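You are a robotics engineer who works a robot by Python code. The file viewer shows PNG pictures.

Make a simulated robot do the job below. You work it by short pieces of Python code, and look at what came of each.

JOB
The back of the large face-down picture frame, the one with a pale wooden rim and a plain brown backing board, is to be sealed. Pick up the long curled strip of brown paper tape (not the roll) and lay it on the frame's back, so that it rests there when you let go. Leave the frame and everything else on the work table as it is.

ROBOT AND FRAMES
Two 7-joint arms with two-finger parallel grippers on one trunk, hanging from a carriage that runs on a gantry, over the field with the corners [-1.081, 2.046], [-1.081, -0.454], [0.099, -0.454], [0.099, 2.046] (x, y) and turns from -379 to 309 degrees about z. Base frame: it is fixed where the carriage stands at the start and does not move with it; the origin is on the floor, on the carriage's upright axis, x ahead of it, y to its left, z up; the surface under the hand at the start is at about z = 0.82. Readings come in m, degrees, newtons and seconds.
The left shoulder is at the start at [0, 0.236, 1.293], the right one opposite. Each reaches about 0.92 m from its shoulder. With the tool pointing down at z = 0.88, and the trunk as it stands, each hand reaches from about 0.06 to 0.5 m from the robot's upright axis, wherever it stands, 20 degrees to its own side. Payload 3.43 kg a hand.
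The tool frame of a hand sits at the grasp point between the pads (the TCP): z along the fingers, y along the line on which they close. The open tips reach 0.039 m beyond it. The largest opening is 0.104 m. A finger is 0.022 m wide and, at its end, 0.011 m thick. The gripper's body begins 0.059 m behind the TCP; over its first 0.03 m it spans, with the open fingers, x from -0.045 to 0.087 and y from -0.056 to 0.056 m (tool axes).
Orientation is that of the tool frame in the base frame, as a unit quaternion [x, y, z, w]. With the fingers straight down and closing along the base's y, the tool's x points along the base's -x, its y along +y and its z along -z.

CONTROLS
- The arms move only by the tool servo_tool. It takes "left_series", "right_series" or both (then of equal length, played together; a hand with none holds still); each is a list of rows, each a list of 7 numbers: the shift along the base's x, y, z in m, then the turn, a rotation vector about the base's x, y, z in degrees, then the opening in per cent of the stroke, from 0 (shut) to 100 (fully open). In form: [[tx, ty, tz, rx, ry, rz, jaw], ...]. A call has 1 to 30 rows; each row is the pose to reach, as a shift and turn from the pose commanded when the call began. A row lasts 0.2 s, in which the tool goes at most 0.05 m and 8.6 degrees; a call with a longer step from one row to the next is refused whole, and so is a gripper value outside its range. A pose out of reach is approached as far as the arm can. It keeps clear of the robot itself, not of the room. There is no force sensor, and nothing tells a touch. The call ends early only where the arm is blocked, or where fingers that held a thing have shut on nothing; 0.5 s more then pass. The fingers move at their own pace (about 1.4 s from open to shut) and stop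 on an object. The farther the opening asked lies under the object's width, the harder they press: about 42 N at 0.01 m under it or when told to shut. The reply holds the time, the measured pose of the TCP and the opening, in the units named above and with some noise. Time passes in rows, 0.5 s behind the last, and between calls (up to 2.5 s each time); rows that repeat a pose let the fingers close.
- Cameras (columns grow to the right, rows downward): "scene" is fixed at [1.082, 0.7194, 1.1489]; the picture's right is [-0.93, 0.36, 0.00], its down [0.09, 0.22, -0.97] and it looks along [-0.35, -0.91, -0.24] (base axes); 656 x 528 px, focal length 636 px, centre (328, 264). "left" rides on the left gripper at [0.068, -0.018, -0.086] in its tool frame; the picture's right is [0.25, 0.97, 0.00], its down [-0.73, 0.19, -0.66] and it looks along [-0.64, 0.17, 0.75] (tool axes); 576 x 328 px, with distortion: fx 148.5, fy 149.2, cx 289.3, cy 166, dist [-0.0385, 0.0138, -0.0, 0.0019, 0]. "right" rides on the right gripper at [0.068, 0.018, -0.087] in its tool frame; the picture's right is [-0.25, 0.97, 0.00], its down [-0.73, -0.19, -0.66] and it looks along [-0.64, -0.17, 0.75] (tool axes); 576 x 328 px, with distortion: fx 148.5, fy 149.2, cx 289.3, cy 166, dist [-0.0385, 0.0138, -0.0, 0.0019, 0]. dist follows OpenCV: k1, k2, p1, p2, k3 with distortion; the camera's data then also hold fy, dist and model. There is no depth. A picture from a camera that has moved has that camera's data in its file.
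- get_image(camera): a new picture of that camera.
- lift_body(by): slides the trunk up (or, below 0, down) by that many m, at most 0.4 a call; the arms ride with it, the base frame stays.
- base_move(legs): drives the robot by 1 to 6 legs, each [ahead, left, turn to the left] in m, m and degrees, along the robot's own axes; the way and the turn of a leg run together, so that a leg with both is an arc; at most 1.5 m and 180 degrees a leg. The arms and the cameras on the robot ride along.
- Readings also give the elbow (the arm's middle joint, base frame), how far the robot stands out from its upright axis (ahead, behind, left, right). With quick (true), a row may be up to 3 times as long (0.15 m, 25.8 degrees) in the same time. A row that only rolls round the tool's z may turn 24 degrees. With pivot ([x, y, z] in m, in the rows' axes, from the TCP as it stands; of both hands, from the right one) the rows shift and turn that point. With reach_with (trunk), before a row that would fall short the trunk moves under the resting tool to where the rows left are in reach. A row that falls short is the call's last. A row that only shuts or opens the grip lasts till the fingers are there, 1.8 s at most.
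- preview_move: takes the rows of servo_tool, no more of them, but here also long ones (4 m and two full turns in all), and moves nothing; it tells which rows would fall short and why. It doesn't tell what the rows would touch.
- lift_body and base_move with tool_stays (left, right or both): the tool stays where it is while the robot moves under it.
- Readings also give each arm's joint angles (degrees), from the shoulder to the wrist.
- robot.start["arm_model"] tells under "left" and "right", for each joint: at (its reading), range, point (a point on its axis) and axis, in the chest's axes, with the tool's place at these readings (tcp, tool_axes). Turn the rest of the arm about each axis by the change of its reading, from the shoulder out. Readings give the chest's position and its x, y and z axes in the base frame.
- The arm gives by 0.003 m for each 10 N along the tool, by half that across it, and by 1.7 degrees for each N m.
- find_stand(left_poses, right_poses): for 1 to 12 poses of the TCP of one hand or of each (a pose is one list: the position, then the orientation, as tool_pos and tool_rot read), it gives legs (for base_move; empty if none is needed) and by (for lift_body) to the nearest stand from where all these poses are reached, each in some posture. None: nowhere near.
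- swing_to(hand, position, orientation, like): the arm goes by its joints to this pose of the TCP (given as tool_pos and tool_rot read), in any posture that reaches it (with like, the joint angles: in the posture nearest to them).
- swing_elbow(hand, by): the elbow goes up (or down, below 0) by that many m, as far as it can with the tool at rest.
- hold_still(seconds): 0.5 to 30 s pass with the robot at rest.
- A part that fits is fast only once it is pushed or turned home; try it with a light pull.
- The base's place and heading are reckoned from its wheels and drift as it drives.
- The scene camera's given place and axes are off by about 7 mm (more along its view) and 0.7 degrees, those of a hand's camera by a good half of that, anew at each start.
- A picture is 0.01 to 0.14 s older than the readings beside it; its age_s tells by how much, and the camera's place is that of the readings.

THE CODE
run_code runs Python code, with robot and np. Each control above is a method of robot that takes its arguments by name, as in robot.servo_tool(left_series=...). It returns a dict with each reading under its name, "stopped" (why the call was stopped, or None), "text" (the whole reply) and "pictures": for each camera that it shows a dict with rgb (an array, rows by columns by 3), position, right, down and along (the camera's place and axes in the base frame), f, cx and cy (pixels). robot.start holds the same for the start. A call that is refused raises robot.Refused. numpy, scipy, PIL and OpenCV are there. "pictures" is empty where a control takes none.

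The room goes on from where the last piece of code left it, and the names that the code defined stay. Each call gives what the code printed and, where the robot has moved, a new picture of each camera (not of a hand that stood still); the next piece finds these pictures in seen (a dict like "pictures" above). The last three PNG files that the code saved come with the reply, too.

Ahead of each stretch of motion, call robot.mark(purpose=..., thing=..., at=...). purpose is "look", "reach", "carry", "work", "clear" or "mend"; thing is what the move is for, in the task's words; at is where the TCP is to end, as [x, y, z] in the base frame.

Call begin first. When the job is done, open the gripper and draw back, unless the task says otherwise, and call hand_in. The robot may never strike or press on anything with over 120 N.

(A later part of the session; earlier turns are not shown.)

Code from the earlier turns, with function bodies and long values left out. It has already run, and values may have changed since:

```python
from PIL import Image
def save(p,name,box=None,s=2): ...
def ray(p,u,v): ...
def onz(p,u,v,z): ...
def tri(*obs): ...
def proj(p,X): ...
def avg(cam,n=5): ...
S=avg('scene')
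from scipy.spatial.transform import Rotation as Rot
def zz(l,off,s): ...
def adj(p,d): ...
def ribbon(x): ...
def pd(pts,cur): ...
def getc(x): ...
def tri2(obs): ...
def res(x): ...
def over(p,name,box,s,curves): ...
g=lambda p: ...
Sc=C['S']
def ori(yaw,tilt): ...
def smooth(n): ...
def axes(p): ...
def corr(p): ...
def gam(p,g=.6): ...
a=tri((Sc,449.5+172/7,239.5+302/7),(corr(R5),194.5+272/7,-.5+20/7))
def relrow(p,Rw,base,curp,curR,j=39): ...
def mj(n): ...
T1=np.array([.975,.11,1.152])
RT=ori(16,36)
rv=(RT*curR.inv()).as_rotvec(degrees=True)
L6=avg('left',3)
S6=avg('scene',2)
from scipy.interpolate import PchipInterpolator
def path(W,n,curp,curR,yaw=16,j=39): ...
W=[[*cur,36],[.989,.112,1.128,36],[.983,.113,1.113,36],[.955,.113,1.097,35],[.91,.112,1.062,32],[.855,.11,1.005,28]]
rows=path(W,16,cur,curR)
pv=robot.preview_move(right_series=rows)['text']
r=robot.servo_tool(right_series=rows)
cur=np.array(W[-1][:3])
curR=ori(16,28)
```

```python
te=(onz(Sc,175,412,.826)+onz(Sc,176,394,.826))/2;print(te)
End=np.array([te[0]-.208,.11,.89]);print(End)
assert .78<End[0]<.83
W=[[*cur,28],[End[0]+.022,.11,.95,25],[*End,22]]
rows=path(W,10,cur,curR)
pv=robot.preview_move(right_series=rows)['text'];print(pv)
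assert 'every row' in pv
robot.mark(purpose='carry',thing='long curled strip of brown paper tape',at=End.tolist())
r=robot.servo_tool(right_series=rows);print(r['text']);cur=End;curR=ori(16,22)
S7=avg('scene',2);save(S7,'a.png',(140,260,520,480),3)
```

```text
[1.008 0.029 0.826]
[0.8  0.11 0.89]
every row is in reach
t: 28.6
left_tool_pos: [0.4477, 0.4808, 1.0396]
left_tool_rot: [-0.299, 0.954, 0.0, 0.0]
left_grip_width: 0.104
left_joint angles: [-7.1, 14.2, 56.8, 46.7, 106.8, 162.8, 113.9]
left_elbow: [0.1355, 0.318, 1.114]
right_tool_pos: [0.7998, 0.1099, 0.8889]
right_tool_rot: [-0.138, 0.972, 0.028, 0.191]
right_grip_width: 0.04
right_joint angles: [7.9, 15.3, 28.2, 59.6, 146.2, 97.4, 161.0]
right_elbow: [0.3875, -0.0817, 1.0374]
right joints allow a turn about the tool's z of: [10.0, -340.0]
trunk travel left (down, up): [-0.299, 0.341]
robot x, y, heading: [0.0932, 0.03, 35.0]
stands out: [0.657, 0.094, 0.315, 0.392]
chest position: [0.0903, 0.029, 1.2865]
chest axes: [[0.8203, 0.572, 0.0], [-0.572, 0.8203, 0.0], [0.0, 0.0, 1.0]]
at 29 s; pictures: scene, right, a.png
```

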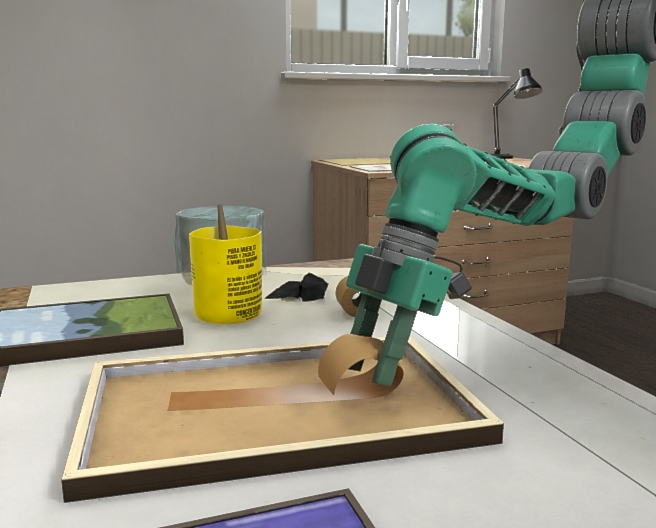

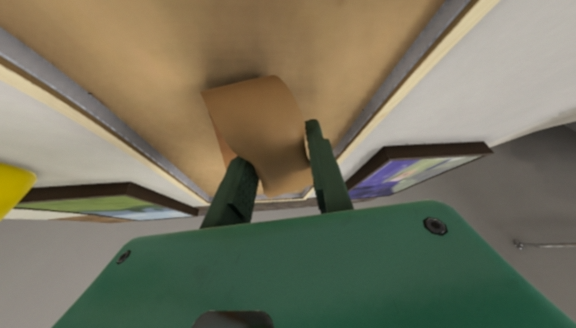

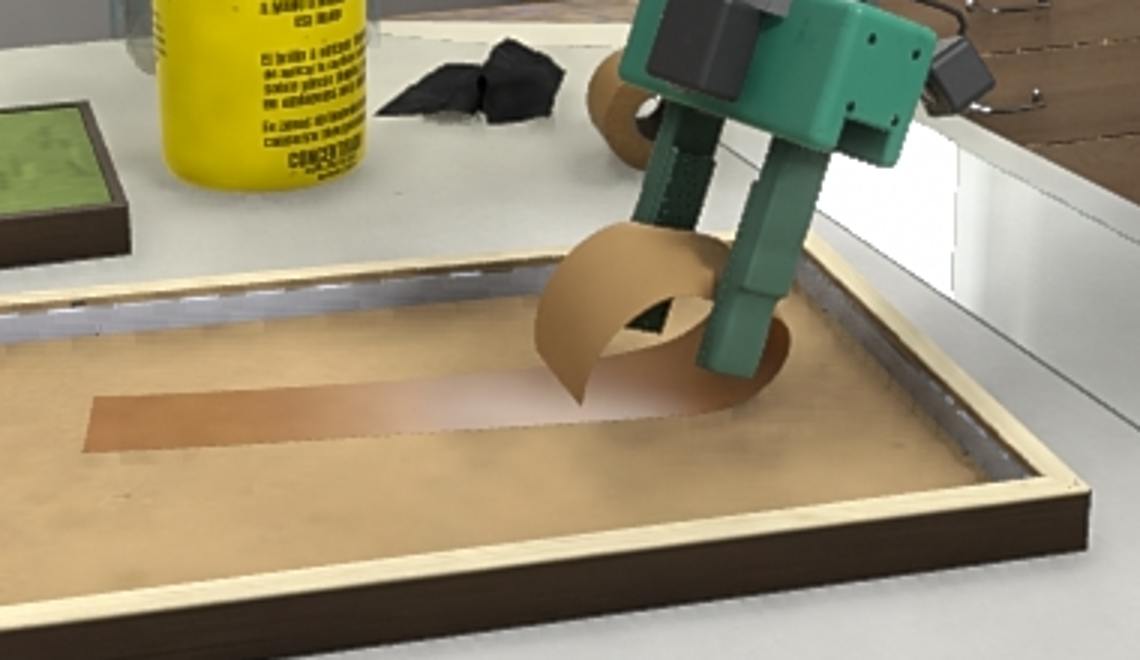

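```python
back=-curR.as_matrix()[:,2]*.21
rows=[[0,0,0,0,0,0,88]]+[[*(back*s+np.array([-.05,0,0])*s*s),0,0,0,88+12*min(1,4*s)] for s in smooth(10)]
pv=robot.preview_move(right_series=rows)['text'];print(pv)
assert 'every row' in pv
robot.mark(purpose='clear',thing='long curled strip of brown paper tape',at=(cur+rows[-1][:3]).tolist())
r=robot.servo_tool(right_series=rows);print(r['text'])
```

```text
every row is in reach
t: 32.3
left_tool_pos: [0.4477, 0.4807, 1.0396]
left_tool_rot: [-0.299, 0.954, 0.0, 0.0]
left_grip_width: 0.104
left_joint angles: [-7.1, 14.2, 56.8, 46.7, 106.8, 162.8, 113.9]
left_elbow: [0.1355, 0.318, 1.114]
right_tool_pos: [0.6757, 0.0878, 1.0849]
right_tool_rot: [-0.137, 0.972, 0.026, 0.188]
right_grip_width: 0.104
right_joint angles: [3.1, -5.8, 58.5, 79.7, 116.4, 144.6, 135.0]
right_elbow: [0.3405, -0.0948, 1.0571]
right joints allow a turn about the tool's z of: [50.0, -320.0]
trunk travel left (down, up): [-0.299, 0.341]
robot x, y, heading: [0.0932, 0.03, 35.0]
stands out: [0.612, 0.094, 0.315, 0.352]
chest position: [0.0903, 0.029, 1.2865]
chest axes: [[0.8203, 0.572, 0.0], [-0.572, 0.8203, 0.0], [0.0, 0.0, 1.0]]
at 32 s; pictures: scene, right
```

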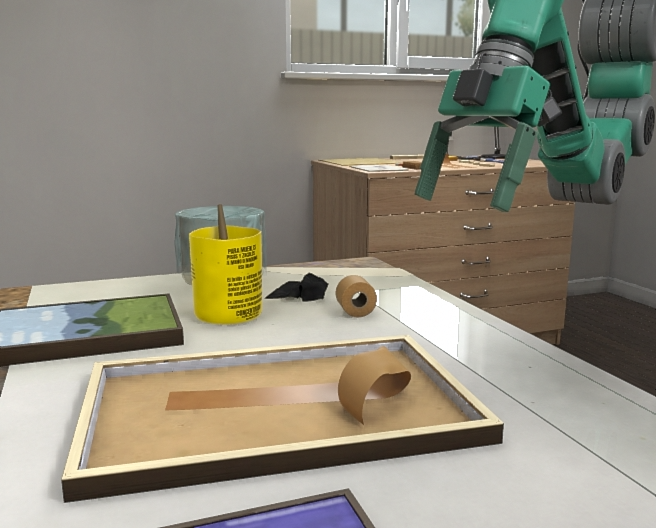

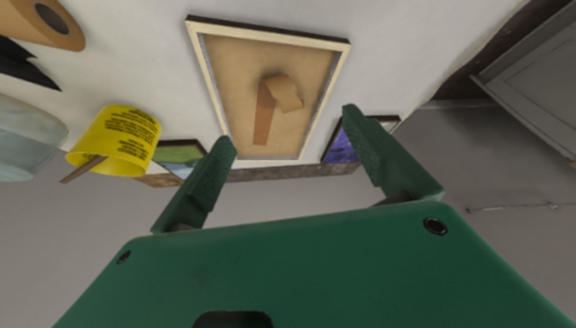

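```python
S8=avg('scene',4)
save(S8,'a.png',(0,190,540,528),2)
d=np.abs(S8['rgb']-S['rgb']).mean(2);Image.fromarray(np.clip(d*5,0,255).astype(np.uint8)).crop((0,190,540,528)).resize((1080,676)).save('b.png')
```

```text
at 32 s; pictures: a.png, b.png
```

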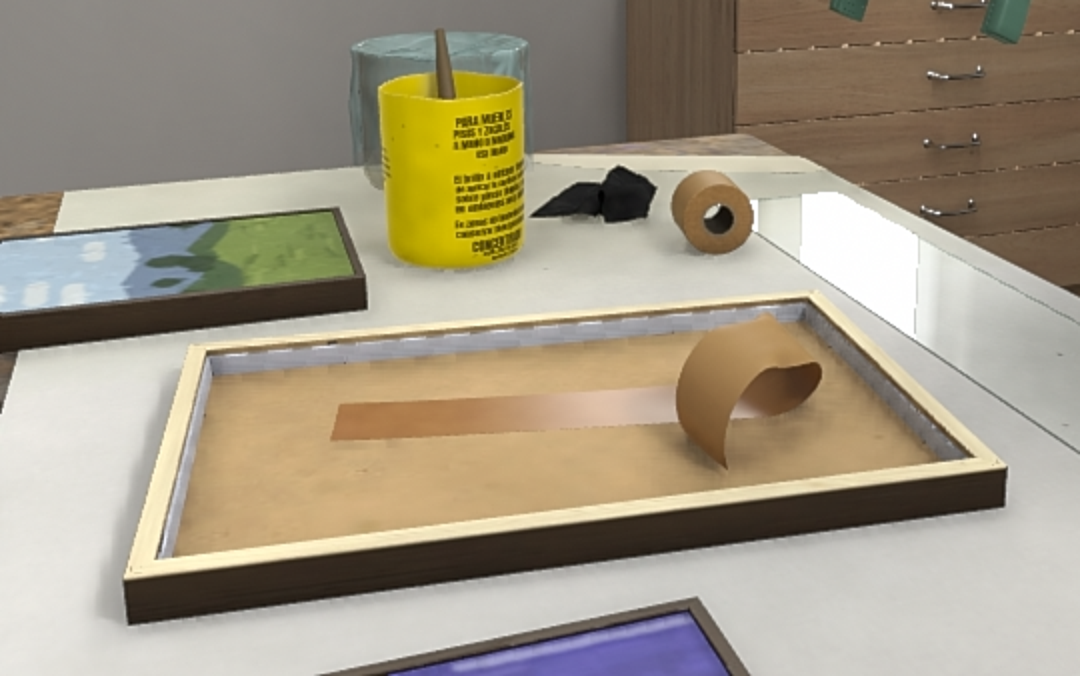

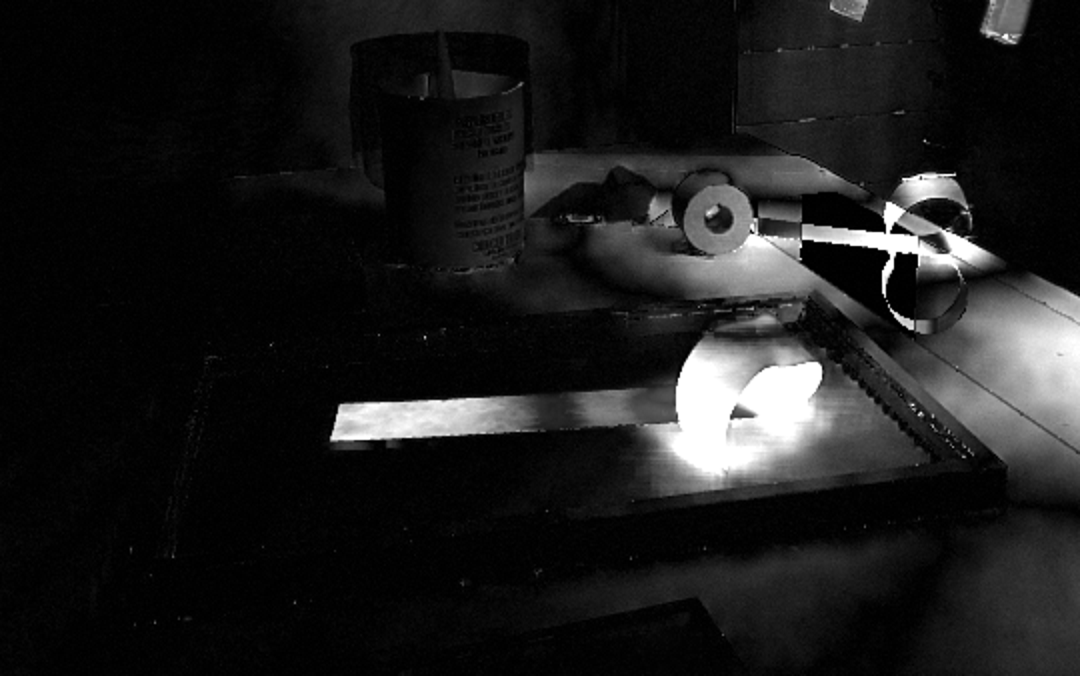

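Request:
hand_in()

```text
Handed in.
```

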